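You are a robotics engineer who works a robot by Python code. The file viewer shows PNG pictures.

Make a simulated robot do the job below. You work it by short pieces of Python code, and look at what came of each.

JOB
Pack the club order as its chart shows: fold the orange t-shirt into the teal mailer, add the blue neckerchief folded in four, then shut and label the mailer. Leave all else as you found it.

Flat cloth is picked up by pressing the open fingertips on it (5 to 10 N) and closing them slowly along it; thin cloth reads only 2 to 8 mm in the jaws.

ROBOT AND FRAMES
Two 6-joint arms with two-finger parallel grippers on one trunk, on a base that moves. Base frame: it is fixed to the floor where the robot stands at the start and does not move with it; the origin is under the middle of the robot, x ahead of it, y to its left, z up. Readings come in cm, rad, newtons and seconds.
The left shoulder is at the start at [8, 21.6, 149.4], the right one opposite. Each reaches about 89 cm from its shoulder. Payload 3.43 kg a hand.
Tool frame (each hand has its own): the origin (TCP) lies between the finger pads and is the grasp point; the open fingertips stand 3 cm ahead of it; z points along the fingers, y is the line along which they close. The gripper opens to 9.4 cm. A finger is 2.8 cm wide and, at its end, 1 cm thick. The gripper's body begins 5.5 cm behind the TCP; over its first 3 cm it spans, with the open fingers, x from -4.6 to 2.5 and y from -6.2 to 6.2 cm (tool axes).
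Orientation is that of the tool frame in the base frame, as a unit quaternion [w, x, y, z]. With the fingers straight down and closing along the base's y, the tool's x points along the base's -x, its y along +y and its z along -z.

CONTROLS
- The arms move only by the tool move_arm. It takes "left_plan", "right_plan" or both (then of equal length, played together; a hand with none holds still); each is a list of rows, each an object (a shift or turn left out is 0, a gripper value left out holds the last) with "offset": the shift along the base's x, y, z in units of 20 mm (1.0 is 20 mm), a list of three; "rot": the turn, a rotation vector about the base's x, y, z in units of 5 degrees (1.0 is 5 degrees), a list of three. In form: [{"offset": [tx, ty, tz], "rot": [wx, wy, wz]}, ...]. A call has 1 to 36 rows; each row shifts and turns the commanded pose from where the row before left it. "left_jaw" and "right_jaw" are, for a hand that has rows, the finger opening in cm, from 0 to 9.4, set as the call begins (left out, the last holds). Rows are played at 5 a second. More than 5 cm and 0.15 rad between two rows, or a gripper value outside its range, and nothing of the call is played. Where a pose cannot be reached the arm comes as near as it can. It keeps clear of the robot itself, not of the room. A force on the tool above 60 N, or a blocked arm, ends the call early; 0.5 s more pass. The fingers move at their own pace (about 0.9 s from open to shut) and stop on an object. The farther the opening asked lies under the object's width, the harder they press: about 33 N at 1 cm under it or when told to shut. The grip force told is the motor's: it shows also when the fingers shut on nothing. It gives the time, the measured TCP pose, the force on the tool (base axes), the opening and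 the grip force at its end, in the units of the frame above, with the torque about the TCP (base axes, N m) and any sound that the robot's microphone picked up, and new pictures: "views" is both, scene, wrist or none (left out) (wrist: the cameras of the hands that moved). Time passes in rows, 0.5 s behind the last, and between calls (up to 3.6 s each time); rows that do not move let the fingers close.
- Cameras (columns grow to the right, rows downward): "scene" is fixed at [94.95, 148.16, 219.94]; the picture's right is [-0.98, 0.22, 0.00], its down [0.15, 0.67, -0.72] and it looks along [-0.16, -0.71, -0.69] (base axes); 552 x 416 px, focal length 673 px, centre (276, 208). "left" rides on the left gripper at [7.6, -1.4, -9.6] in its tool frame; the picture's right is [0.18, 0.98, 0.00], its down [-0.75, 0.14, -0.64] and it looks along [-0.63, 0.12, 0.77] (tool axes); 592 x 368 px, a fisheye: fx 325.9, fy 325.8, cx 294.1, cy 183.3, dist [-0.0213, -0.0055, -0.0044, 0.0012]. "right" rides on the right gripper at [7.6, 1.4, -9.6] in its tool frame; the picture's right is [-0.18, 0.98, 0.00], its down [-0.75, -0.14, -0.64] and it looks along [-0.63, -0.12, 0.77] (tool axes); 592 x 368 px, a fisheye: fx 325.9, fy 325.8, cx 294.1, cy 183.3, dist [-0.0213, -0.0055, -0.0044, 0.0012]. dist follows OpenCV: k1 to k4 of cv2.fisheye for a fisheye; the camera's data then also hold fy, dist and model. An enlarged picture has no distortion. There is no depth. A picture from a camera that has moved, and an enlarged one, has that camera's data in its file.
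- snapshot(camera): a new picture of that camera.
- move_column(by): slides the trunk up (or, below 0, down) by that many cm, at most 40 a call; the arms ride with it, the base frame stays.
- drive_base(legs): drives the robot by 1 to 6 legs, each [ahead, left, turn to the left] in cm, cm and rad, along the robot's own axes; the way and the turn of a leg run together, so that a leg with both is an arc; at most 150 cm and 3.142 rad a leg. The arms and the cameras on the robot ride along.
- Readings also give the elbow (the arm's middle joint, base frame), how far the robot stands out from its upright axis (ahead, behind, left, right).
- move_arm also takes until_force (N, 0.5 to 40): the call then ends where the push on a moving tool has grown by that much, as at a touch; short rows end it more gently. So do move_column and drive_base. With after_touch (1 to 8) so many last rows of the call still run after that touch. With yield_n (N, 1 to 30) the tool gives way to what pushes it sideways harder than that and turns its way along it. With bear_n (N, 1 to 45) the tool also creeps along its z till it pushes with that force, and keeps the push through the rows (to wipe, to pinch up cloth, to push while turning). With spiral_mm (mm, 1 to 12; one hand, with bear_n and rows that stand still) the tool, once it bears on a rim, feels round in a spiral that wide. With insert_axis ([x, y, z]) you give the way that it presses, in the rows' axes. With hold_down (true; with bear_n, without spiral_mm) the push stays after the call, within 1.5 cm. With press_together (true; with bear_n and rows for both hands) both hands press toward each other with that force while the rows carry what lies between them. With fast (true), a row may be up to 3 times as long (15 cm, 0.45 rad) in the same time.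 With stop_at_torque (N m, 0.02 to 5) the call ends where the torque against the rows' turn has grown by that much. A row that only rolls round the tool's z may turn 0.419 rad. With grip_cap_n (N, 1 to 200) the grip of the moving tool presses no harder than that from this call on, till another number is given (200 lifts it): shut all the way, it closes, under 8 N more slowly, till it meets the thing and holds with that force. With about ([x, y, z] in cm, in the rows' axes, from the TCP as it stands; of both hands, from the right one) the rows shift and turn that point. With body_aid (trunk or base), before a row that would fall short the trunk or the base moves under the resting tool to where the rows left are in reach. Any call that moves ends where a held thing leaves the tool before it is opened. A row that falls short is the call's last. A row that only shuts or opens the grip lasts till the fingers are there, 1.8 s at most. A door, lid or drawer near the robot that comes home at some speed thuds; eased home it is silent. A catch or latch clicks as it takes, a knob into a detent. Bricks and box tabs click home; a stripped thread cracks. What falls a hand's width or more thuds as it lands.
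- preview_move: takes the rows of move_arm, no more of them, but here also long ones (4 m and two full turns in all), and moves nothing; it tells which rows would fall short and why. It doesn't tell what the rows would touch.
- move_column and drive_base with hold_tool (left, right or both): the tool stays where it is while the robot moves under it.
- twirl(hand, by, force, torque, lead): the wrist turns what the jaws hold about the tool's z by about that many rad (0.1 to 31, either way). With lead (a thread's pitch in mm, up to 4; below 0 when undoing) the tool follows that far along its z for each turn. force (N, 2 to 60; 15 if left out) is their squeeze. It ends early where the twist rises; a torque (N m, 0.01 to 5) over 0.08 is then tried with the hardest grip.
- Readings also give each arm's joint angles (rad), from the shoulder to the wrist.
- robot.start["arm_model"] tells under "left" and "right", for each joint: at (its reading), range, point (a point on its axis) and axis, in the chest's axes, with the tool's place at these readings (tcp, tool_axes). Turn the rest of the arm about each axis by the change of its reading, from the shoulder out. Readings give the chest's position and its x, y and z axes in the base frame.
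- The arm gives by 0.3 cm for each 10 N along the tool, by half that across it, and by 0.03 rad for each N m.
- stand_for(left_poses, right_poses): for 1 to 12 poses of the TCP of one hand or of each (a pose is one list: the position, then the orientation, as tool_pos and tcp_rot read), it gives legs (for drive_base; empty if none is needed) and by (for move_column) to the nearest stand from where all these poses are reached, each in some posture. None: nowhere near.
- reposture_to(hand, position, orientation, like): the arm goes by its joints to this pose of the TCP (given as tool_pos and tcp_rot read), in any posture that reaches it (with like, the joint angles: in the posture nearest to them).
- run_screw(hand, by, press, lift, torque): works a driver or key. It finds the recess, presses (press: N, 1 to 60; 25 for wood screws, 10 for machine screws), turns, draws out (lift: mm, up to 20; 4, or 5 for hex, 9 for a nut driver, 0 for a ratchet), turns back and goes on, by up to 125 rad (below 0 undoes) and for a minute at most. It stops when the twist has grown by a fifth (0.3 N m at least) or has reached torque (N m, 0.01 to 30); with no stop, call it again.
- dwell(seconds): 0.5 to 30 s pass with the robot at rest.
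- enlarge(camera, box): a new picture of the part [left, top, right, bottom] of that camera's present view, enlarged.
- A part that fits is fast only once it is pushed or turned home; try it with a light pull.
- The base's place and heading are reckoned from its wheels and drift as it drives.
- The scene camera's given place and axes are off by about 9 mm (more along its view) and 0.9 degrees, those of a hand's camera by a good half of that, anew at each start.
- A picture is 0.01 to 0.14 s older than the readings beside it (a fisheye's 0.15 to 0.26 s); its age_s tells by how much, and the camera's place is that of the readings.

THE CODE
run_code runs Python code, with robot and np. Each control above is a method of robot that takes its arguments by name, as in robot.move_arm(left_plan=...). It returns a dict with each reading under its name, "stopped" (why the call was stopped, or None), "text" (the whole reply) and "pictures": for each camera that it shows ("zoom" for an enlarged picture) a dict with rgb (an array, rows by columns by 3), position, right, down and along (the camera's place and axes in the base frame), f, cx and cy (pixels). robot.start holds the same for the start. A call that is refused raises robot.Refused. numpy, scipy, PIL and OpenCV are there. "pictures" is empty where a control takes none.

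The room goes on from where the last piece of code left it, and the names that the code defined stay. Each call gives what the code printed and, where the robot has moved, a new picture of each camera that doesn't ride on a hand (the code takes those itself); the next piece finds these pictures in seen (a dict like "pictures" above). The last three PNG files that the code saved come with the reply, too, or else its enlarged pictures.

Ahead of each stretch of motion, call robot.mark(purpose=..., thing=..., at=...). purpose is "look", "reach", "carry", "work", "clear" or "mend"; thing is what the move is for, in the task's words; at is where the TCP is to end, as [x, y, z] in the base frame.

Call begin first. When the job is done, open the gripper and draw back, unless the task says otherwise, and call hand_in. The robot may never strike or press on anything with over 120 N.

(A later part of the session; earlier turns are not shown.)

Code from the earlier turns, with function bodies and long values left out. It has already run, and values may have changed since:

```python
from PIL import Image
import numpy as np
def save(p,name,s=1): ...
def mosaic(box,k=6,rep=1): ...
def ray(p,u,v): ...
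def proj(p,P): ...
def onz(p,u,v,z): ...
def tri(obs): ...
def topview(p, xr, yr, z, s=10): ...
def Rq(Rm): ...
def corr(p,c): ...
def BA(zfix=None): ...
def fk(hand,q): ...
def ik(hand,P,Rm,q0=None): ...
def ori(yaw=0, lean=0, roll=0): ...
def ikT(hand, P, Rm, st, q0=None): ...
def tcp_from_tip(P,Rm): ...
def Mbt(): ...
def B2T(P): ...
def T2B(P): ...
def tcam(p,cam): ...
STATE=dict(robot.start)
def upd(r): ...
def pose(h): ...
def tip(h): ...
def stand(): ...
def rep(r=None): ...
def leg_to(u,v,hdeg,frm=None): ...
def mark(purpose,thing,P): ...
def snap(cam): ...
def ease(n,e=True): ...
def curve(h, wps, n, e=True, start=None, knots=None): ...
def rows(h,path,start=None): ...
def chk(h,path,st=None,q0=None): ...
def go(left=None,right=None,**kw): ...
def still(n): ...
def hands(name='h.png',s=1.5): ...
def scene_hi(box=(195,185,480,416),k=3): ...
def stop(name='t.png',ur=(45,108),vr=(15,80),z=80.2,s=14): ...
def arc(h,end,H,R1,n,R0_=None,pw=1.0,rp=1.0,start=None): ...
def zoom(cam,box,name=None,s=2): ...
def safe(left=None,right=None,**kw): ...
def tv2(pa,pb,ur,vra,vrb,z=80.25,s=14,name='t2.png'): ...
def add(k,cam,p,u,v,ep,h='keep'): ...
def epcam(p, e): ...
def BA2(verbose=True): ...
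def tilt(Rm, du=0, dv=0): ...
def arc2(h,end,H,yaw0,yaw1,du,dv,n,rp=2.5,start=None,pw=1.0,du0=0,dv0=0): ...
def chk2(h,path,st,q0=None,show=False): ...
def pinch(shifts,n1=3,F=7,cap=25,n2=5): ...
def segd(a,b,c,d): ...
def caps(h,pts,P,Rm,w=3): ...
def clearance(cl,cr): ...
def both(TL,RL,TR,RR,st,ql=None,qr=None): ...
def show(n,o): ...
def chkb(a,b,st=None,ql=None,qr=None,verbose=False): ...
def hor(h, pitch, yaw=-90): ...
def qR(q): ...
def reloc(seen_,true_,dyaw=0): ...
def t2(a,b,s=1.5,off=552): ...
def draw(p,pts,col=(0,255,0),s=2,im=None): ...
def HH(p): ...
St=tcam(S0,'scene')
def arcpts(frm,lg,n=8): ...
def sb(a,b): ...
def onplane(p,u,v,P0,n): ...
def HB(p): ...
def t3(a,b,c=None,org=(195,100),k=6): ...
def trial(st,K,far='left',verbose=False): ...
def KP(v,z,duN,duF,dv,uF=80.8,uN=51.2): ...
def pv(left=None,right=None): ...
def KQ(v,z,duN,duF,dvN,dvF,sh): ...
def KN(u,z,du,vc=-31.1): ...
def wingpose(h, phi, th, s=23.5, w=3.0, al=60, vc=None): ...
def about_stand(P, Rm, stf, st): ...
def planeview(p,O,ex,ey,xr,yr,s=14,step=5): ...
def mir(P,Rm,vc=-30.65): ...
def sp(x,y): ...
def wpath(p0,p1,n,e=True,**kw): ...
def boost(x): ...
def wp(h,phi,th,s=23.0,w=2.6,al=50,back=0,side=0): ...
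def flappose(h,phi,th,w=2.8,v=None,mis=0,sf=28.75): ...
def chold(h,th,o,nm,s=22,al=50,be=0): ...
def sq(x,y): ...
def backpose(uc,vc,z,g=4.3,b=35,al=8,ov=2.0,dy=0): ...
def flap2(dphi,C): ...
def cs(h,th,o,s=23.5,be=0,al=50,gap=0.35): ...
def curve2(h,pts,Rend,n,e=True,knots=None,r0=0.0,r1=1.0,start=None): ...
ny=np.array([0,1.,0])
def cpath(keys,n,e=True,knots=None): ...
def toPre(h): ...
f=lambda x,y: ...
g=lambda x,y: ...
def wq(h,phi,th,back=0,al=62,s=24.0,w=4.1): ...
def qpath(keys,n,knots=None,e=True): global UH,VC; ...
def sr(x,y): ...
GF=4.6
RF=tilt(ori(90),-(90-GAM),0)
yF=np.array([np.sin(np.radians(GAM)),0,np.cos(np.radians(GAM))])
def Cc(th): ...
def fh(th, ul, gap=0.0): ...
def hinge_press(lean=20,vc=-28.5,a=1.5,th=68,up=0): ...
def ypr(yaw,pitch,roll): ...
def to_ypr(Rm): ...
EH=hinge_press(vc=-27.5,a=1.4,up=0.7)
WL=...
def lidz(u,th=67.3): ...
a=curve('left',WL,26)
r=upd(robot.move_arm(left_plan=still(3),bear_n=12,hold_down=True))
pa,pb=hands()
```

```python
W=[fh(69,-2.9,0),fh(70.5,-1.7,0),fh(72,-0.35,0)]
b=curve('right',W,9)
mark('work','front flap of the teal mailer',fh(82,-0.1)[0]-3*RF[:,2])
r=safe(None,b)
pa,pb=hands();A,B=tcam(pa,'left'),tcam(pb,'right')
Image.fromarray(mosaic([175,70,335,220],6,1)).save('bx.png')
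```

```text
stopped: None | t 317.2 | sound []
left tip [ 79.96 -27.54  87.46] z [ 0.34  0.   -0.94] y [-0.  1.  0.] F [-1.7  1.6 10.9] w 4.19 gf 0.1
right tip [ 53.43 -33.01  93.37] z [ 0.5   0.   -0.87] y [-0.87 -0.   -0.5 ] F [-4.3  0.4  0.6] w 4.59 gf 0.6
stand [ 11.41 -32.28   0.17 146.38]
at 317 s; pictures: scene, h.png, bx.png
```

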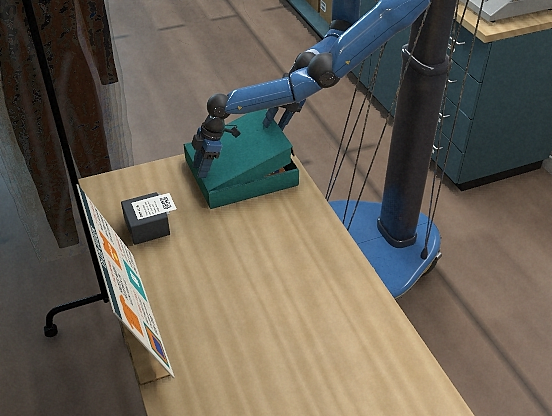

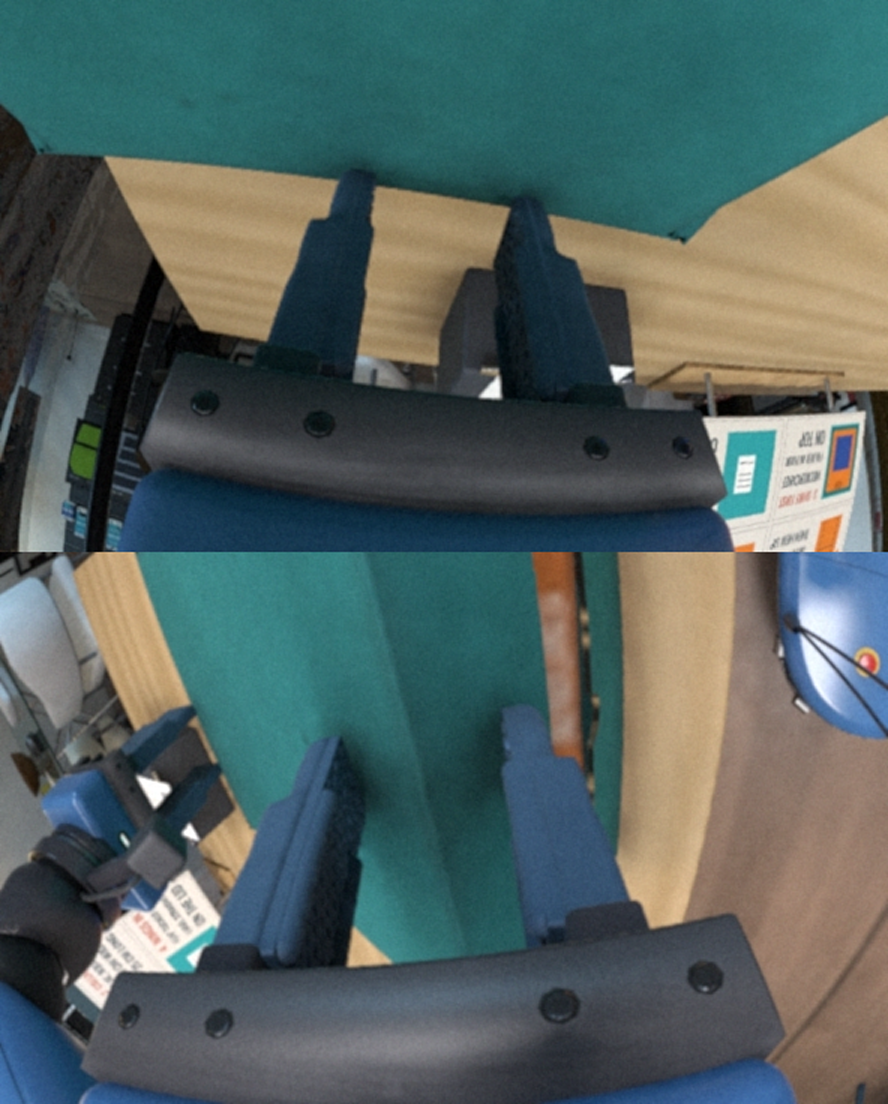

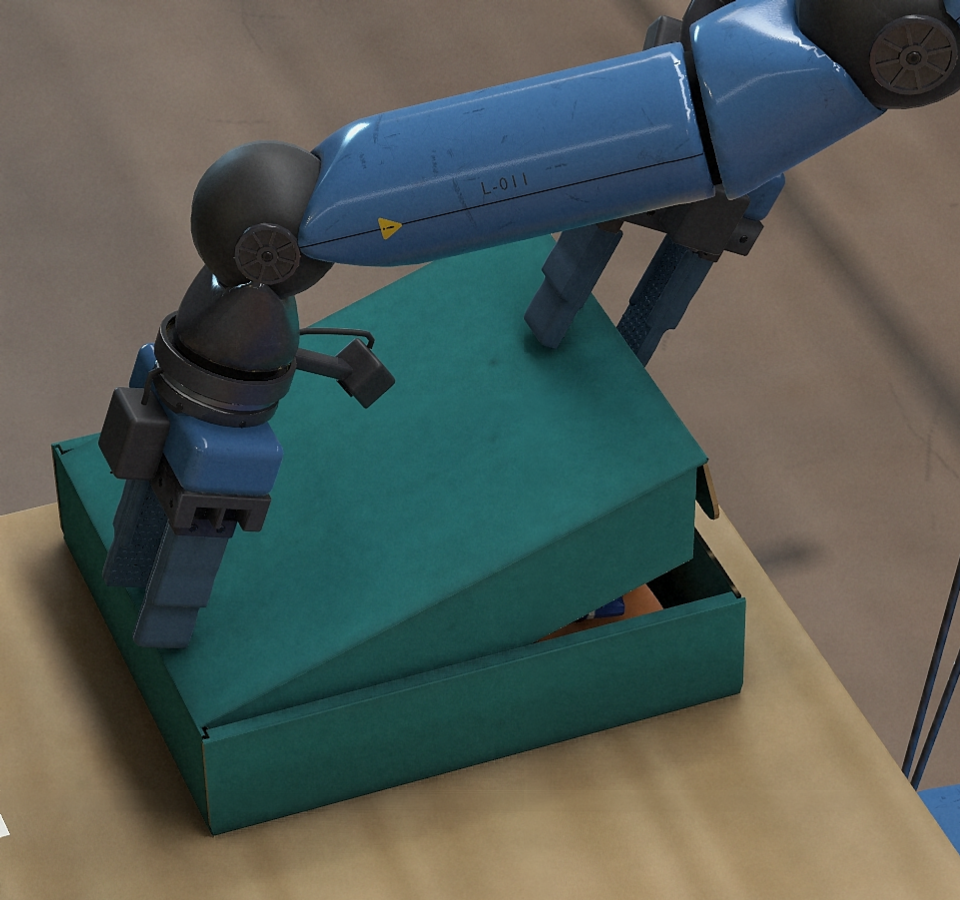

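```python
def ss(x,y): return (175+x/6,70+y/6)
for nm,p1,z in(('LB bot',(214,835),80),('LF bot',(741,692),80),('LF top',(745,598),86.6),('RB top',(53,446),86.6)):
    print(nm,onz(St,*ss(*p1),z).round(2))
cl=onplane(St,*ss(707,461),np.array([0,-18.9,0]),ny);print('crease L',cl.round(2))
def line_uz(C,pts):
    # rays of a v-parallel edge projected into the u-z plane
    o=np.array(C['position']);ds=[np.array(ray(C,*g(*p))) for p in pts]
    ds=[d if d.shape==(3,) else d[1] for d in ds]
    return o[[0,2]],[np.degrees(np.arctan2(d[0],-d[2])).round(2) for d in ds]
print('flap edge',line_uz(B,[(535,556),(544,650),(551,720)]))
print('crease',line_uz(B,[(369,556),(400,690),(440,850)]))
print('wall top',line_uz(B,[(582,560),(587,640),(591,780)]))
zoom('scene',(275,135,315,190),'z1.png',1.3);zoom('right',(200,0,440,200),'z2.png',1.3)
```

```text
LB bot [ 79.66 -17.9   80.  ]
LF bot [ 50.35 -18.08  80.  ]
LF top [ 50.38 -17.87  86.6 ]
RB top [ 79.98 -43.79  86.6 ]
crease L [ 52.24 -18.9   95.31]
flap edge (array([ 46.01731876, 102.75932518]), [np.float64(20.95), np.float64(21.17), np.float64(21.03)])
crease (array([ 46.01731876, 102.75932518]), [np.float64(39.45), np.float64(39.64), np.float64(39.6)])
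wall top (array([ 46.01731876, 102.75932518]), [np.float64(15.64), np.float64(15.8), np.float64(15.79)])
at 317 s; pictures: z1.png, z2.png
```

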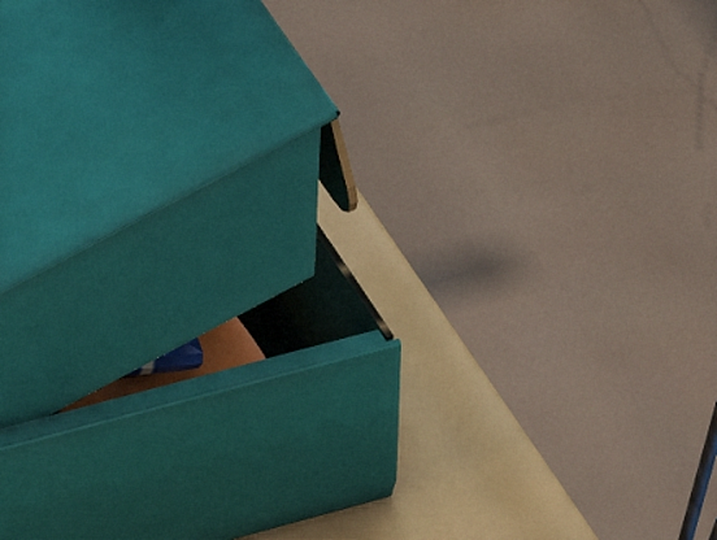

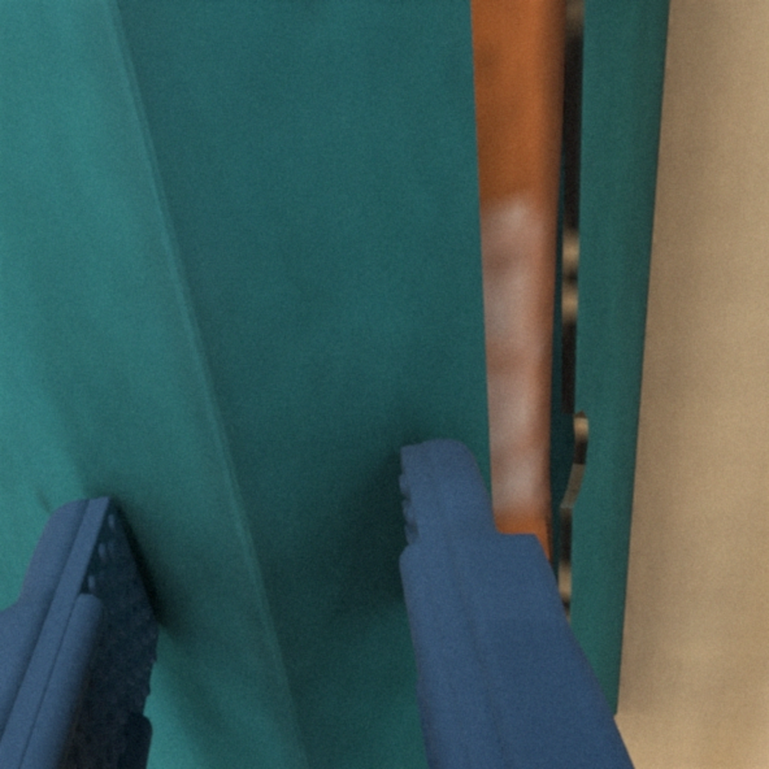

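```python
UH=79.65
W=[fh(75,-0.2),fh(79,0.12),fh(82,0.1)]
for w in W:print((w[0]-GF/2*yF).round(2))
b=curve('right',W,8)
r=safe(None,b)
pa,pb=hands();A,B=tcam(pa,'left'),tcam(pb,'right')
zoom('scene',(270,135,315,195),'z1.png',1.3);zoom('right',(200,0,440,200),'z2.png',1.3)
```

```text
[ 51.63 -33.    90.9 ]
[ 51.5  -33.    89.15]
[ 51.23 -33.    87.89]
stopped: None | t 319.2 | sound []
left tip [ 80.   -27.56  87.27] z [ 0.34  0.   -0.94] y [-0.  1. -0.] F [-2.8 -0.  11.6] w 4.22 gf 0.1
right tip [ 53.23 -33.03  89.09] z [ 0.5  -0.01 -0.87] y [-0.87  0.   -0.5 ] F [-2.5 -0.4  1.8] w 4.66 gf 3.1
stand [ 11.41 -32.28   0.17 146.38]
at 319 s; pictures: scene, h.png, z1.png, z2.png
```

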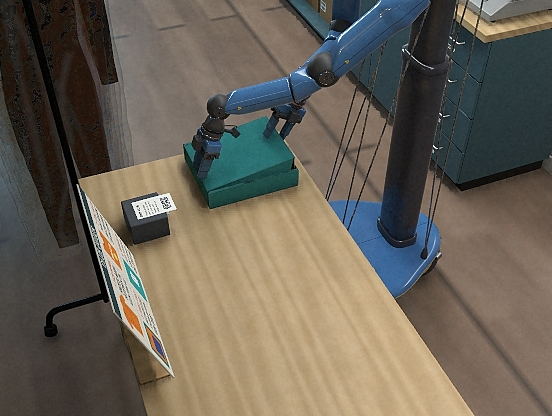

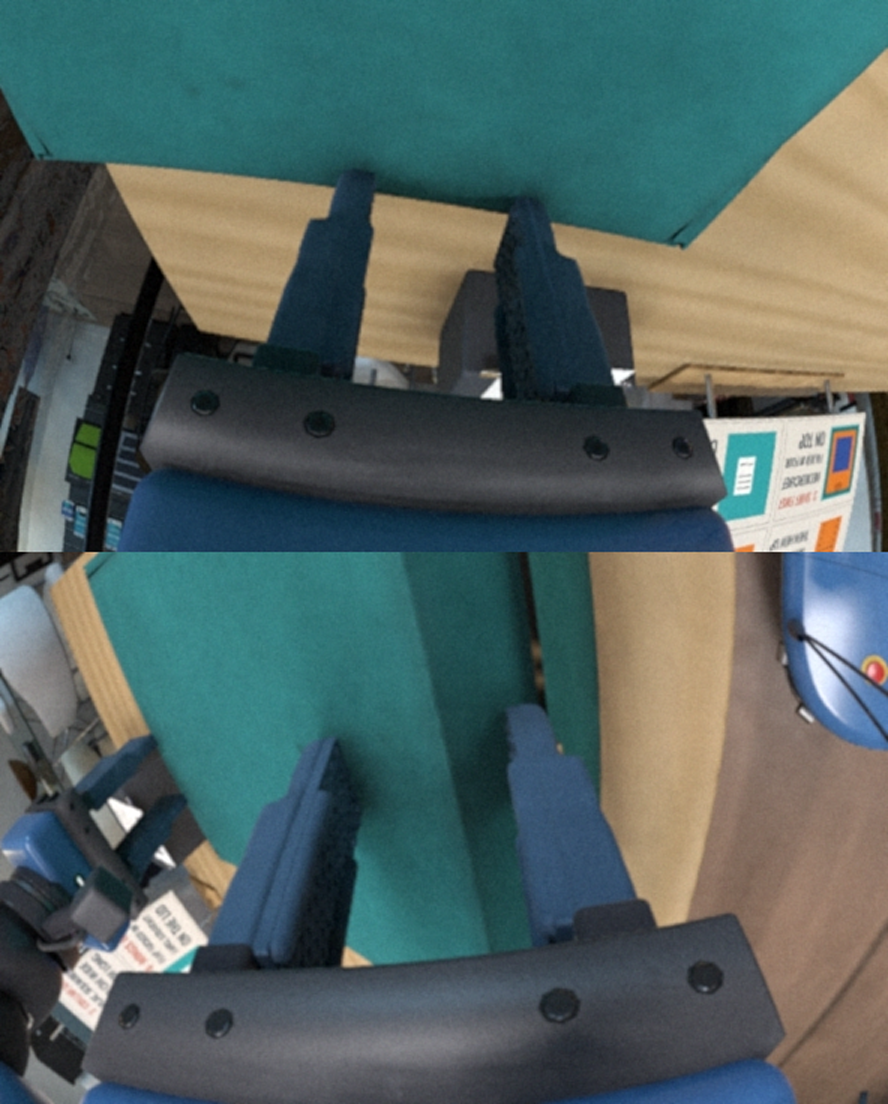

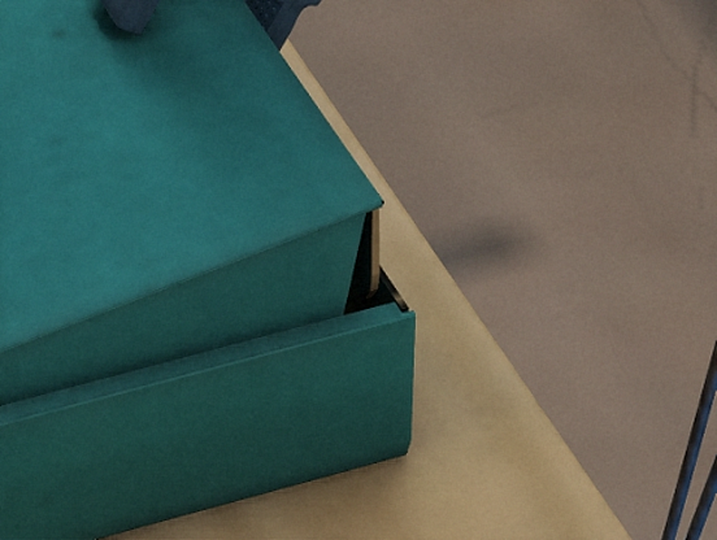

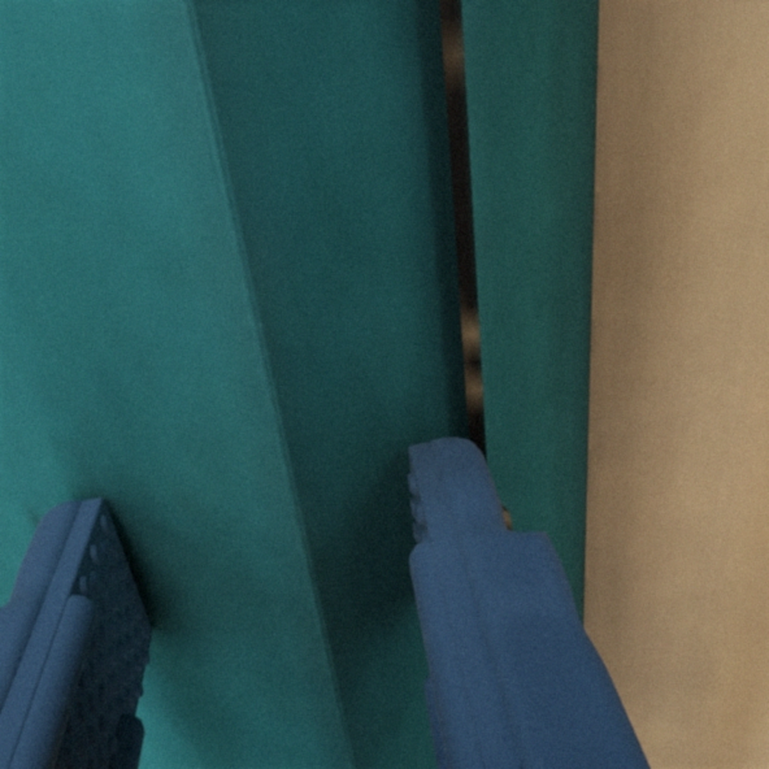

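```python
W=[fh(82.2,-0.8),fh(83,-1.7),fh(86.5,-1.6),fh(90.1,-1.45)]
for w in W:print((w[0]-GF/2*yF).round(2),(w[0]+GF/2*yF).round(2))
b=curve('right',W,10)
mark('work','lid of the teal mailer',W[-1][0]-3*RF[:,2])
r=safe(None,b);print([l for l in r['text'].split('\n') if 'click' in l.lower() or 'sound' in l.lower()])
pa,pb=hands();A,B=tcam(pa,'left'),tcam(pb,'right')
zoom('scene',(270,135,315,195),'z1.png',1.3);zoom('right',(200,0,440,200),'z2.png',1.3)
```

```text
[ 50.32 -33.    87.92] [ 54.3  -33.    90.22]
[ 49.36 -33.    87.68] [ 53.35 -33.    89.98]
[ 49.3  -33.    86.06] [ 53.29 -33.    88.36]
[ 49.4 -33.   84.4] [ 53.38 -33.    86.7 ]
stopped: stopped in row 4 (right hand): the held thing left the tool; the commanded pose is now the measured one | t 320.4 | sound []
left tip [ 79.99 -27.56  87.24] z [ 0.34  0.   -0.94] y [-0.  1.  0.] F [-3.4 -0.  10.9] w 4.22 gf 0.0
right tip [ 51.77 -32.96  88.86] z [ 0.5   0.   -0.87] y [-0.87 -0.   -0.5 ] F [-1.   0.5 -0.9] w 4.56 gf 0.1
stand [ 11.41 -32.28   0.17 146.38]
[]
at 320 s; pictures: scene, h.png, z1.png, z2.png
```

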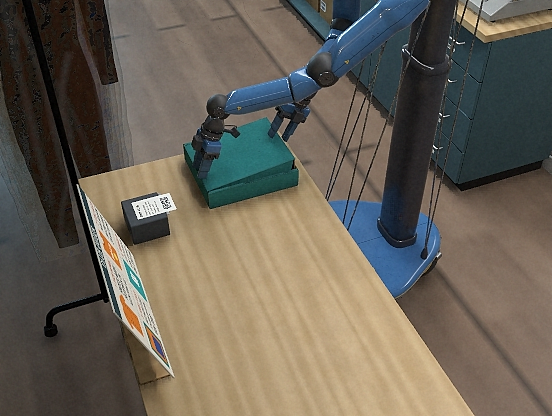

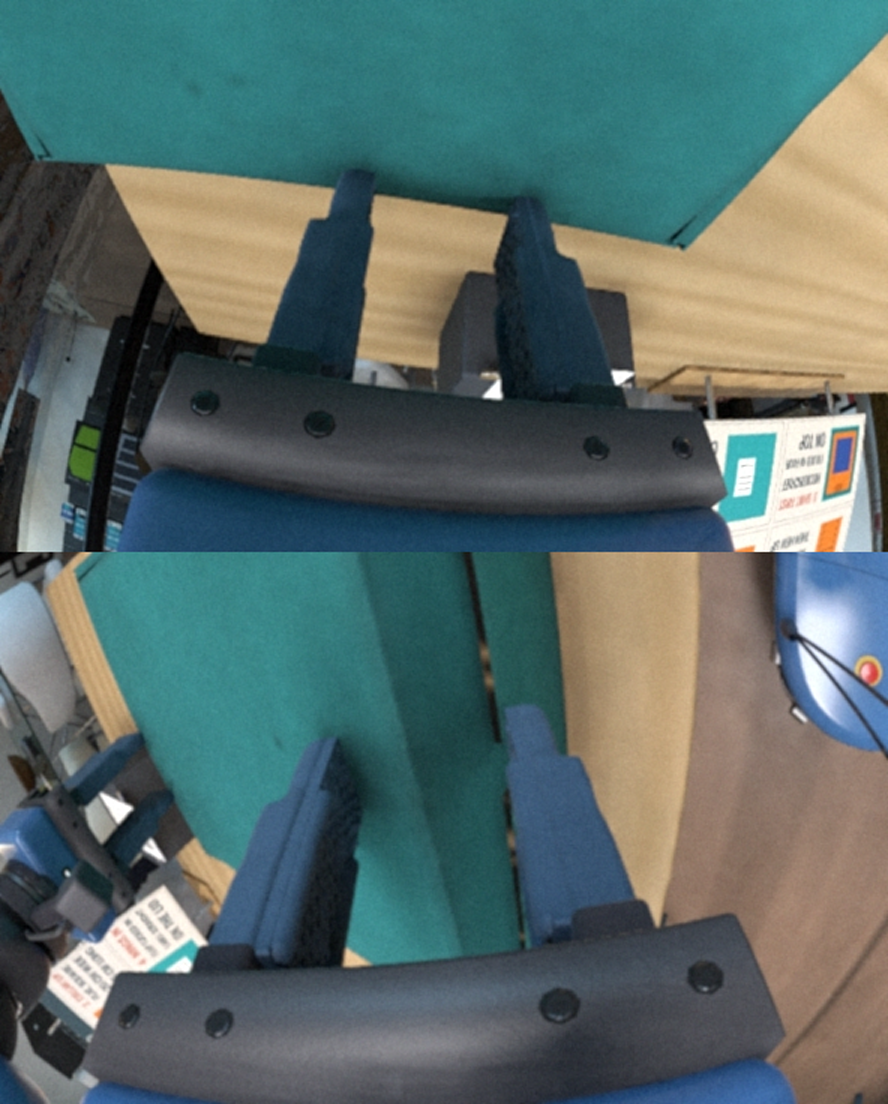

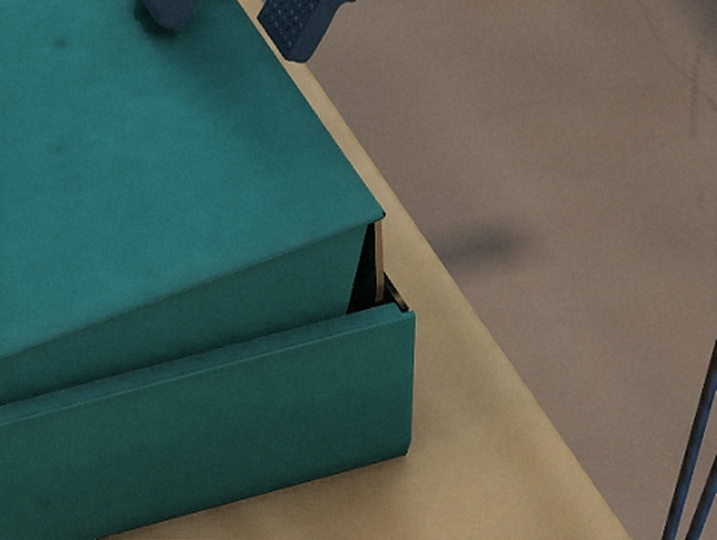

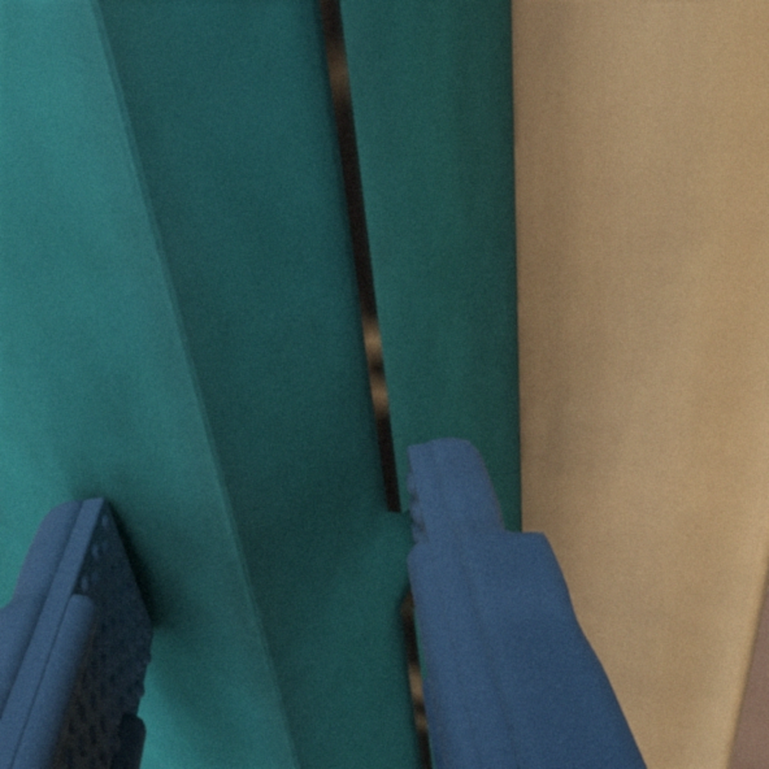

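```python
W=[fh(84,-1.65),fh(87,-1.6),fh(90.1,-1.45)]
b=curve('right',W,7)
r=safe(None,b);print([l for l in r['text'].split('\n') if 'click' in l.lower() or 'sound' in l.lower()])
pa,pb=hands();A,B=tcam(pa,'left'),tcam(pb,'right')
zoom('scene',(270,135,315,195),'z1.png',1.3);zoom('right',(200,0,440,200),'z2.png',1.3)
```

```text
stopped: None | t 322.8 | sound []
left tip [ 79.97 -27.56  87.07] z [ 0.34  0.   -0.94] y [-0.  1.  0.] F [-3.3 -0.  10.5] w 4.22 gf 0.0
right tip [ 51.51 -33.    85.52] z [ 0.5   0.   -0.87] y [-0.87 -0.   -0.5 ] F [-2.1 -0.5 -0.1] w 4.56 gf 0.1
stand [ 11.4  -32.28   0.17 146.38]
[]
at 323 s; pictures: scene, h.png, z1.png, z2.png
```

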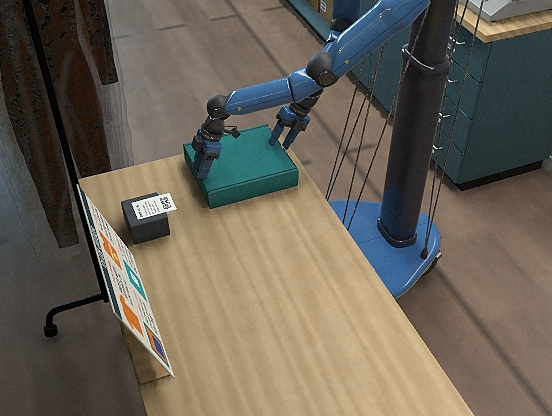

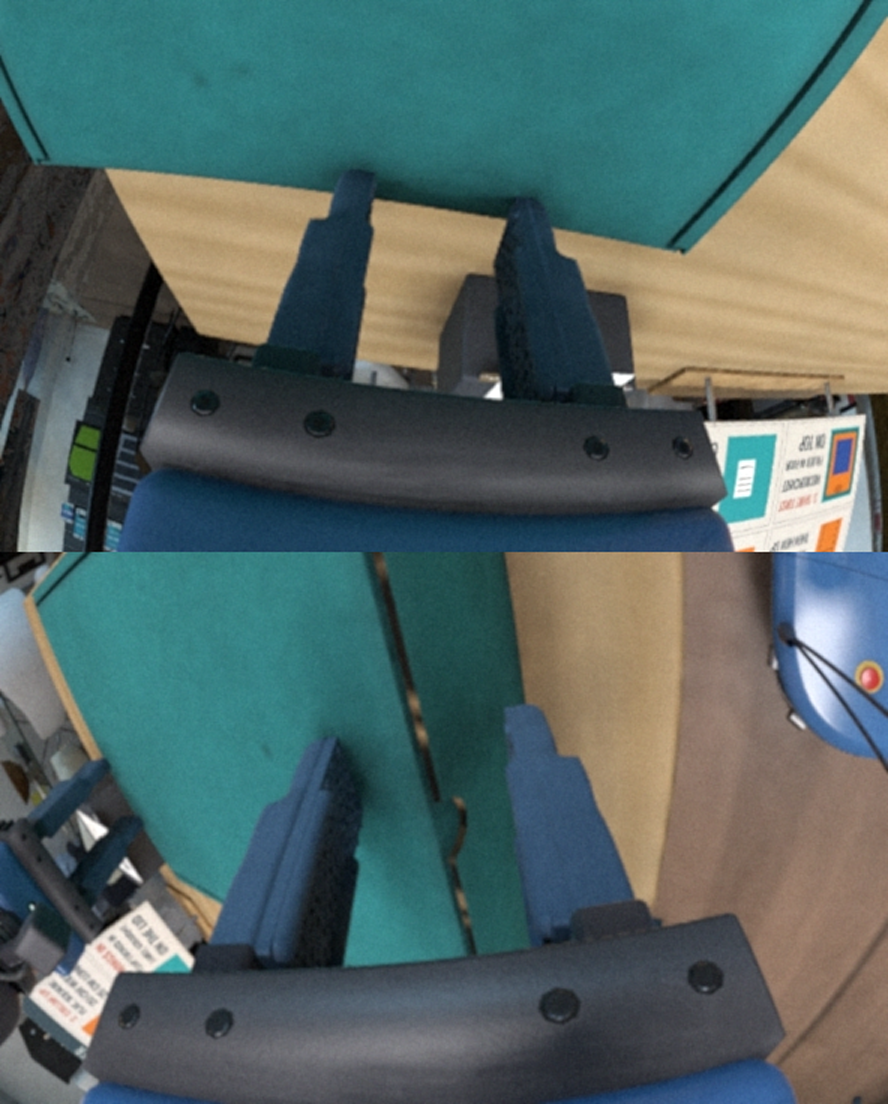

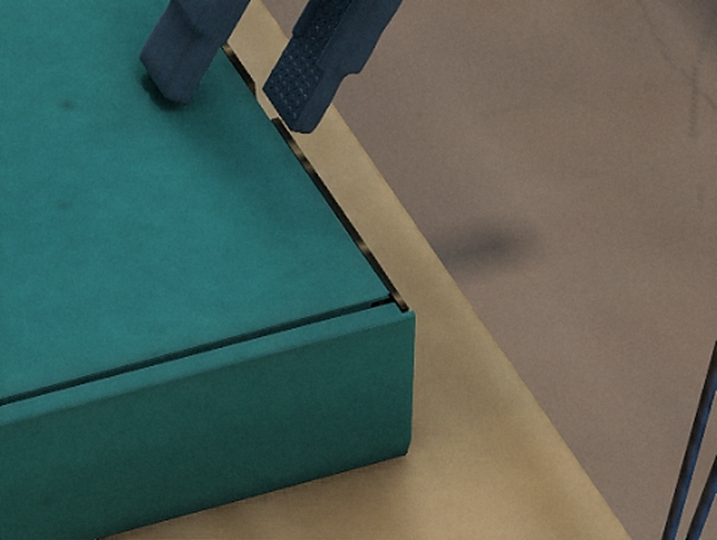

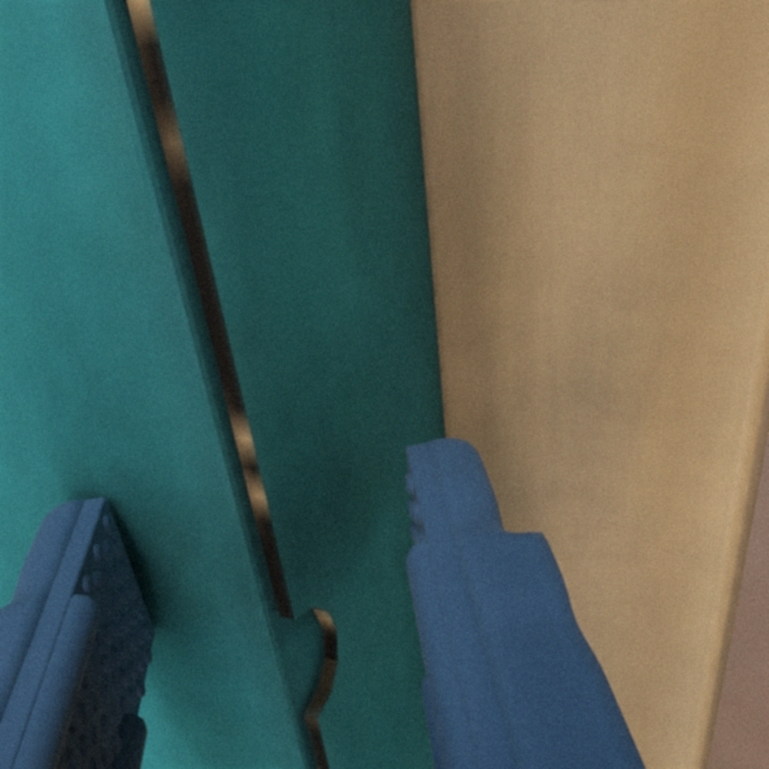

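```python
Image.fromarray(mosaic([112,180,190,250],6,2)).resize((936,840),Image.BICUBIC).save('bx.png')
Sh=scene_hi((112,180,190,250),6)
Image.fromarray(topview(Sh,(86,108),(-27,-7),87.45,36)).save('t.png')
```

```text
at 323 s; pictures: bx.png, t.png
```

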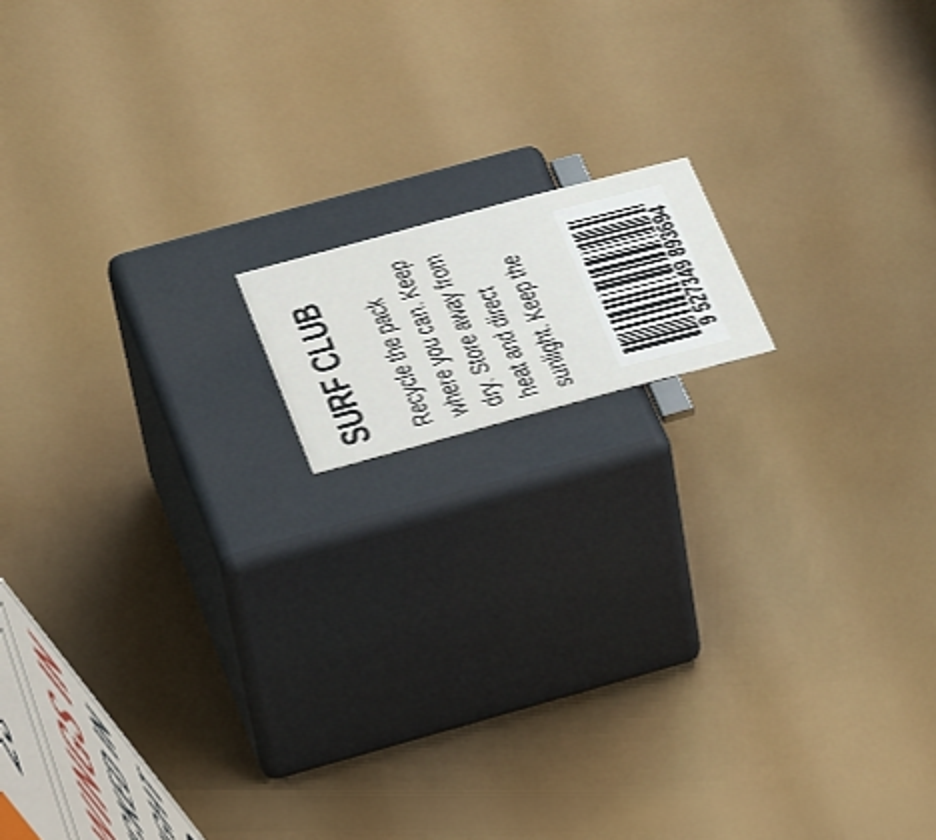

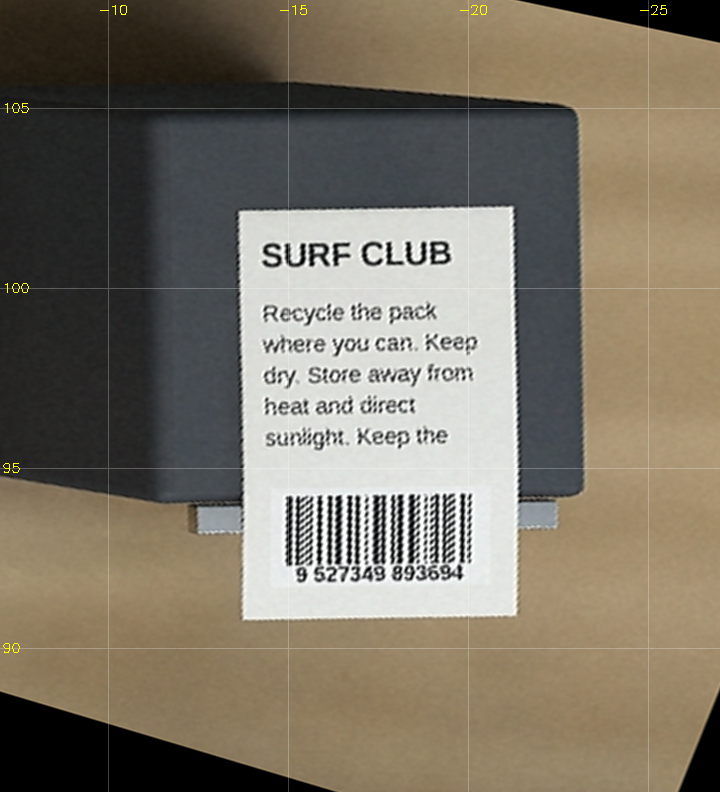

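```python
RP=tilt(ori(90),-5,0)
for ch in(136,130,126):
    st2=stand()[:3]+(ch,);print(ch);ql=STATE['left_joint angles'];qr=STATE['right_joint angles']
    Rw=((66,-42,94),tilt(ori(90),-10,-12))
    for nm,L_,R_ in(('pre',((84.5,-17.5,93),ypr(0,36,90)),Rw),('grip',((92.6,-17.5,87.4),ypr(0,30,90)),Rw),('peel',((97,-17.5,96),ypr(0,45,90)),Rw),('peel2',((99,-17.5,101),ypr(0,45,90)),Rw),('over',((64,-30.8,97),ypr(0,45,90)),Rw),('lay',((61.2,-30.8,88),ypr(0,38,90)),((69,-30.8,86.8),RP))):
        o=both(*L_,*R_,st2,ql,qr);ql,qr=o['ql'],o['qr'];show(nm,o)
```

```text
136
pre L e0.0 m1.07 [-0.15  0.32  1.49 -0.15 -0.88 -1.39] R e0.0 m0.08 [-0.16  0.3   1.84  0.19 -1.93 -1.32] clear 16.8 fore motor
grip L e0.0 m0.83 [-0.13  0.56  0.86 -0.29 -0.4  -1.24] R e0.0 m0.08 [-0.16  0.3   1.84  0.19 -1.93 -1.32] clear 18.1 fore fing
peel L e0.0 m0.74 [-0.11  0.84  0.78 -0.11 -0.84 -1.42] R e0.0 m0.08 [-0.16  0.3   1.84  0.19 -1.93 -1.32] clear 19.3 fore motor
peel2 L e0.0 m0.71 [-0.11  0.94  0.74 -0.1  -0.9  -1.43] R e0.0 m0.08 [-0.16  0.3   1.84  0.19 -1.93 -1.32] clear 20.1 elb motor
over L e0.0 m0.49 [-0.62  0.05  2.07 -0.43 -1.45 -1.05] R e0.0 m0.08 [-0.16  0.3   1.84  0.19 -1.93 -1.32] clear 5.9 motor body
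lay L e0.0 m0.66 [-0.71 -0.13  1.91 -0.62 -1.09 -0.77] R e0.0 m0.28 [-0.45  0.51  1.29 -0.04 -1.73 -1.13] clear 0.5 fore elb
130
pre L e0.0 m0.94 [-0.15  0.36  1.63 -0.14 -1.05 -1.42] R e1.7 m0.00 [-0.16  0.35  1.94  0.21 -2.01 -1.29] clear 16.8 fore motor
grip L e0.0 m1.08 [-0.13  0.53  1.11 -0.19 -0.61 -1.35] R e1.7 m0.00 [-0.16  0.35  1.94  0.21 -2.01 -1.29] clear 18.0 fore fing
peel L e0.0 m0.92 [-0.11  0.85  0.95 -0.09 -1.02 -1.44] R e1.7 m0.00 [-0.16  0.35  1.94  0.21 -2.01 -1.29] clear 18.7 fore motor
peel2 L e0.0 m0.85 [-0.11  0.96  0.88 -0.09 -1.07 -1.45] R e1.7 m0.00 [-0.16  0.35  1.94  0.21 -2.01 -1.29] clear 19.2 elb motor
over L e0.0 m0.37 [-0.62  0.14  2.18 -0.43 -1.63 -1.13] R e1.7 m0.00 [-0.16  0.35  1.94  0.21 -2.01 -1.29] clear 5.9 motor body
lay L e0.0 m0.50 [-0.71 -0.1   2.07 -0.57 -1.25 -0.89] R e0.0 m0.11 [-0.45  0.55  1.42 -0.04 -1.9  -1.13] clear -0.7 wrist elb
126
pre L e0.0 m0.84 [-0.15  0.4   1.7  -0.13 -1.16 -1.43] R e3.7 m0.00 [-0.15  0.37  2.01  0.23 -2.01 -1.27] clear 16.8 fore motor
grip L e0.0 m1.20 [-0.13  0.53  1.24 -0.17 -0.73 -1.38] R e3.7 m0.00 [-0.15  0.37  2.01  0.23 -2.01 -1.27] clear 17.9 fore fing
peel L e0.0 m0.88 [-0.11  0.88  1.03 -0.09 -1.12 -1.45] R e3.7 m0.00 [-0.15  0.37  2.01  0.23 -2.01 -1.27] clear 18.5 fore motor
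peel2 L e0.0 m0.85 [-0.11  1.    0.94 -0.08 -1.16 -1.46] R e3.7 m0.00 [-0.15  0.37  2.01  0.23 -2.01 -1.27] clear 18.8 elb motor
over L e0.0 m0.25 [-0.62  0.22  2.23 -0.43 -1.75 -1.18] R e3.7 m0.00 [-0.15  0.37  2.01  0.23 -2.01 -1.27] clear 5.9 motor body
lay L e0.0 m0.41 [-0.71 -0.06  2.16 -0.55 -1.36 -0.96] R e0.0 m0.01 [-0.45  0.59  1.49 -0.04 -2.   -1.14] clear -1.7 motor elb
at 323 s; pictures: none, as the robot has not moved
```

```python
Rw=((64,-42,92),tilt(ori(90),-18,-25));RT=tilt(ori(90),-8,-30)
st2=stand()[:3]+(137,);ql=STATE['left_joint angles'];qr=STATE['right_joint angles']
for nm,L_,R_ in(('pre',((84.5,-17.5,93),ypr(0,36,90)),Rw),('over',((64,-30.8,97),ypr(0,45,90)),Rw),('lay',((61.2,-30.8,88),ypr(0,38,90)),((69,-30.0,87.3),RT))):
    o=both(*L_,*R_,st2,ql,qr);ql,qr=o['ql'],o['qr'];show(nm,o)
P=tip('left');Q=tip('right')
a=curve2('left',[P+[-0.5,0.3,3],(81,-21.5,93.5),(84.5,-17.5,93.2)],ypr(0,37,90),17,r0=0.12)
b=curve2('right',[Q+[-0.7,0,3],(54,-37,92.5),Rw[0]],Rw[1],17,r0=0.15)
chkb(a,b);chk('left',a);chk('right',b)
print('lowest rail corner',min(min((T+Rm@np.array([x,y,z]))[2] for x in(-2.5,2.5) for y in(-6.2,6.2) for z in(-8.5,-11.5)) for T,Rm in a).round(1))
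print(pv(a,b)[:300])
```

```text
pre L e0.0 m1.10 [-0.15  0.32  1.46 -0.16 -0.85 -1.38] R e0.0 m0.34 [-0.05  0.11  1.93  0.41 -1.67 -1.4 ] clear 19.9 fore motor
over L e0.0 m0.51 [-0.62  0.04  2.05 -0.43 -1.43 -1.04] R e0.0 m0.34 [-0.05  0.11  1.93  0.41 -1.67 -1.4 ] clear 6.7 motor motor
lay L e0.0 m0.69 [-0.71 -0.13  1.88 -0.63 -1.07 -0.75] R e0.0 m0.50 [-0.25  0.36  1.42  0.47 -1.5  -1.28] clear 3.1 fing fing
errL 0.00 errR 0.00 mL 0.68 mR 0.57 clear 6.1 elb fore elbz 110
left n 17 maxerr 0.00 minmargin 0.68 min elbow z 113 maxstep 1.3 cm 0.146 rad
right n 17 maxerr 0.00 minmargin 0.57 min elbow z 110 maxstep 2.0 cm 0.044 rad
lowest rail corner 93.4
every row is in reach
at 323 s; pictures: scene
```

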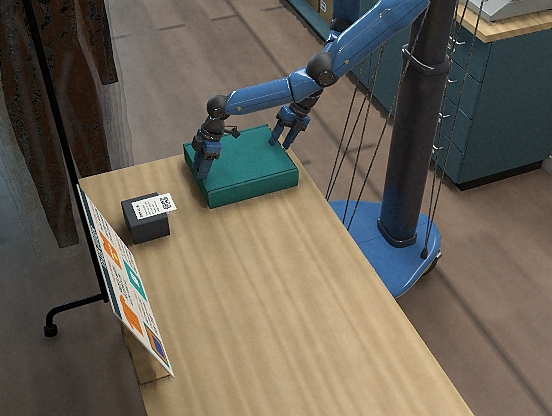

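```python
mark('reach','label',(90,-17.5,89))
r=safe(a,b)
r=upd(robot.move_column(by=-9.4,hold_tool='both'));rep(r)
pa,pb=hands();A,B=tcam(pa,'left'),tcam(pb,'right')
Image.fromarray(mosaic([112,100,320,250],5,1)).save('bx.png')
```

```text
stopped: None | t 327.4 | sound []
left tip [ 84.48 -17.48  92.55] z [ 0.8  0.  -0.6] y [0.6 0.  0.8] F [ 0.3 -0.2 -0.8] w 4.22 gf 0.0
right tip [ 64.18 -41.97  91.93] z [ 0.3   0.41 -0.86] y [-0.95  0.07 -0.3 ] F [-1.   1.  -0.4] w 4.56 gf 0.1
stand [ 11.41 -32.28   0.17 146.38]
stopped: None | t 329.3 | sound []
left tip [ 84.53 -17.47  92.55] z [ 0.8  0.  -0.6] y [0.6 0.  0.8] F [ 0.3 -0.1 -0.5] w 4.22 gf 0.1
right tip [ 64.21 -41.99  91.91] z [ 0.3   0.41 -0.86] y [-0.95  0.07 -0.3 ] F [-0.9 -1.6  0. ] w 4.56 gf 0.0
stand [ 11.41 -32.28   0.17 136.98]
at 329 s; pictures: scene, h.png, bx.png
```

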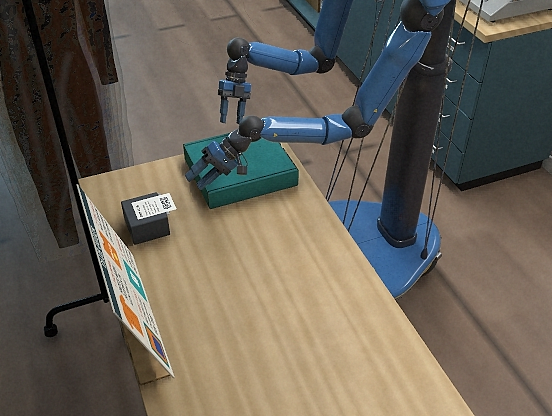

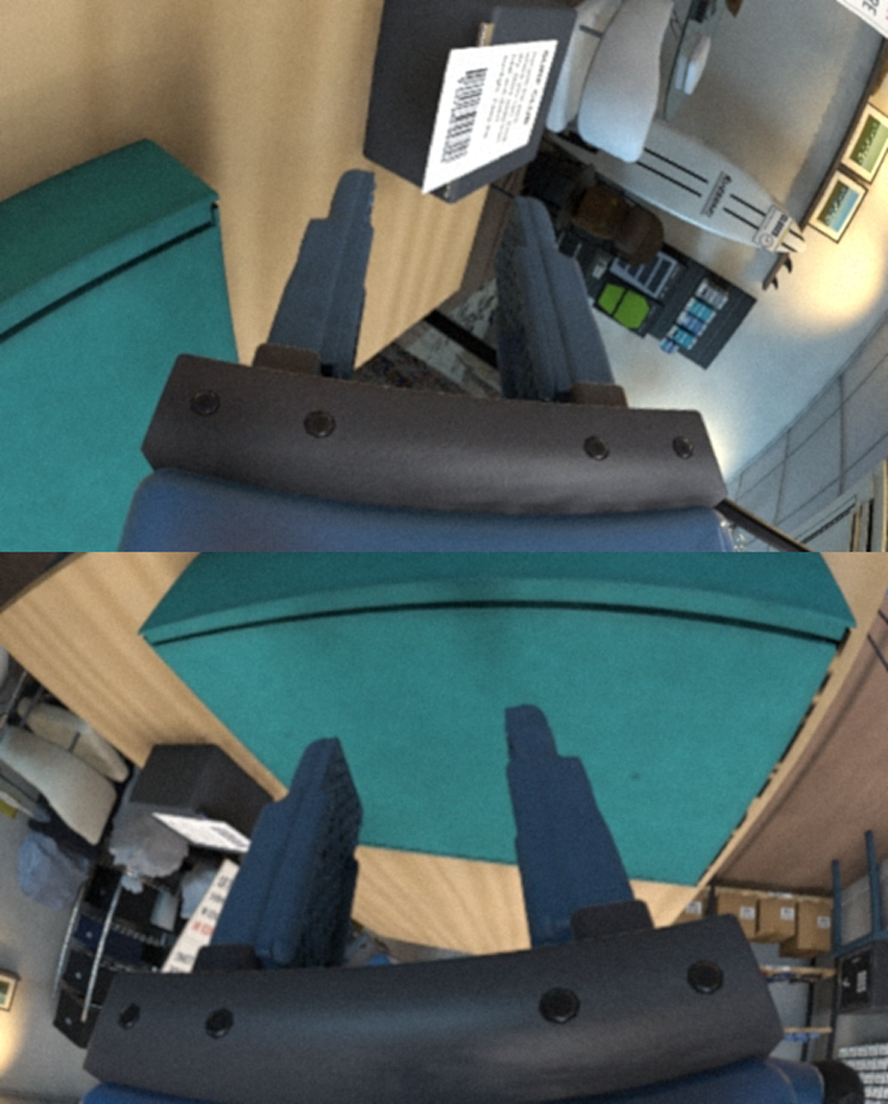

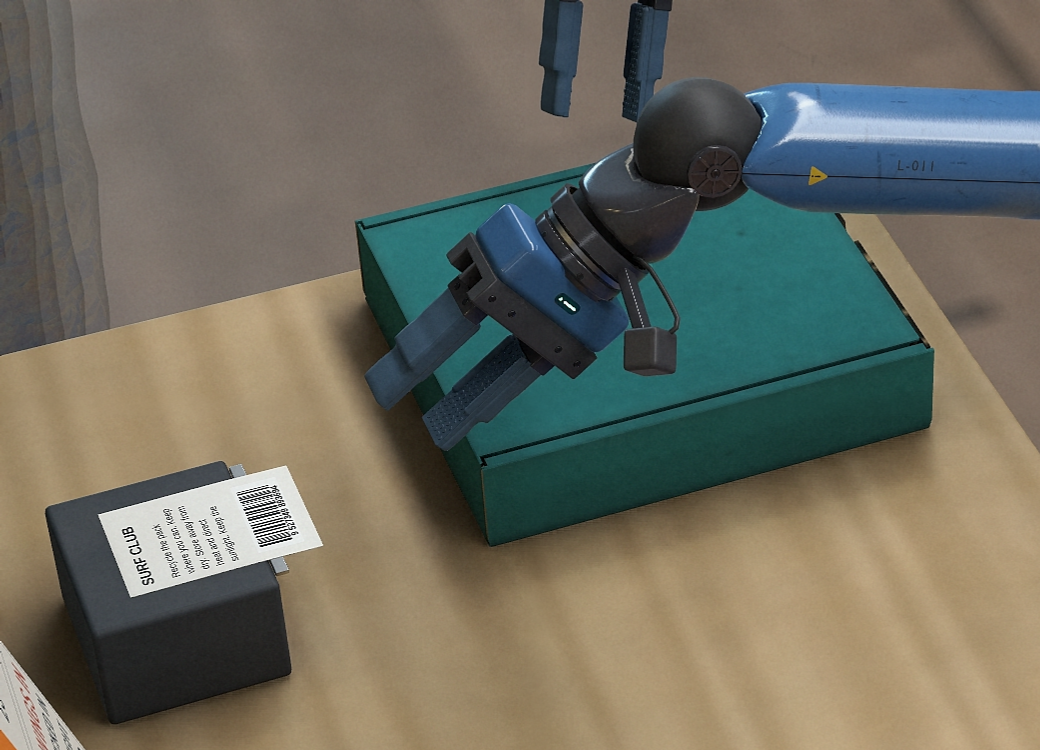

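```python
def su(x,y): return (112+x/5,100+y/5)
for nm,s_,l_ in(('nearL',(323.5,546),(451,49)),('nearR',(287.5,465.5),(423,193)),('farL',(130.5,597),(557,41)),('farR',(99,514),(531,143))):
    print(nm,tri([(St,*su(*s_)),(A,*f(*l_))]))
print('bar L front top',tri([(St,*su(288,569)),(A,*f(483,24))]))
zl=zoom('left',(250,0,400,150),'z1.png',1.5)
```

```text
nearL (array([ 90.79, -13.77,  87.4 ]), array([0.01, 0.01]))
nearR (array([ 90.85, -21.29,  87.47]), array([0., 0.]))
farL (array([102.15, -13.74,  87.45]), array([0.04, 0.04]))
farR (array([102.23, -21.06,  87.71]), array([0.05, 0.05]))
bar L front top (array([ 93.19, -12.7 ,  87.3 ]), array([0.03, 0.03]))
at 329 s; pictures: z1.png
```

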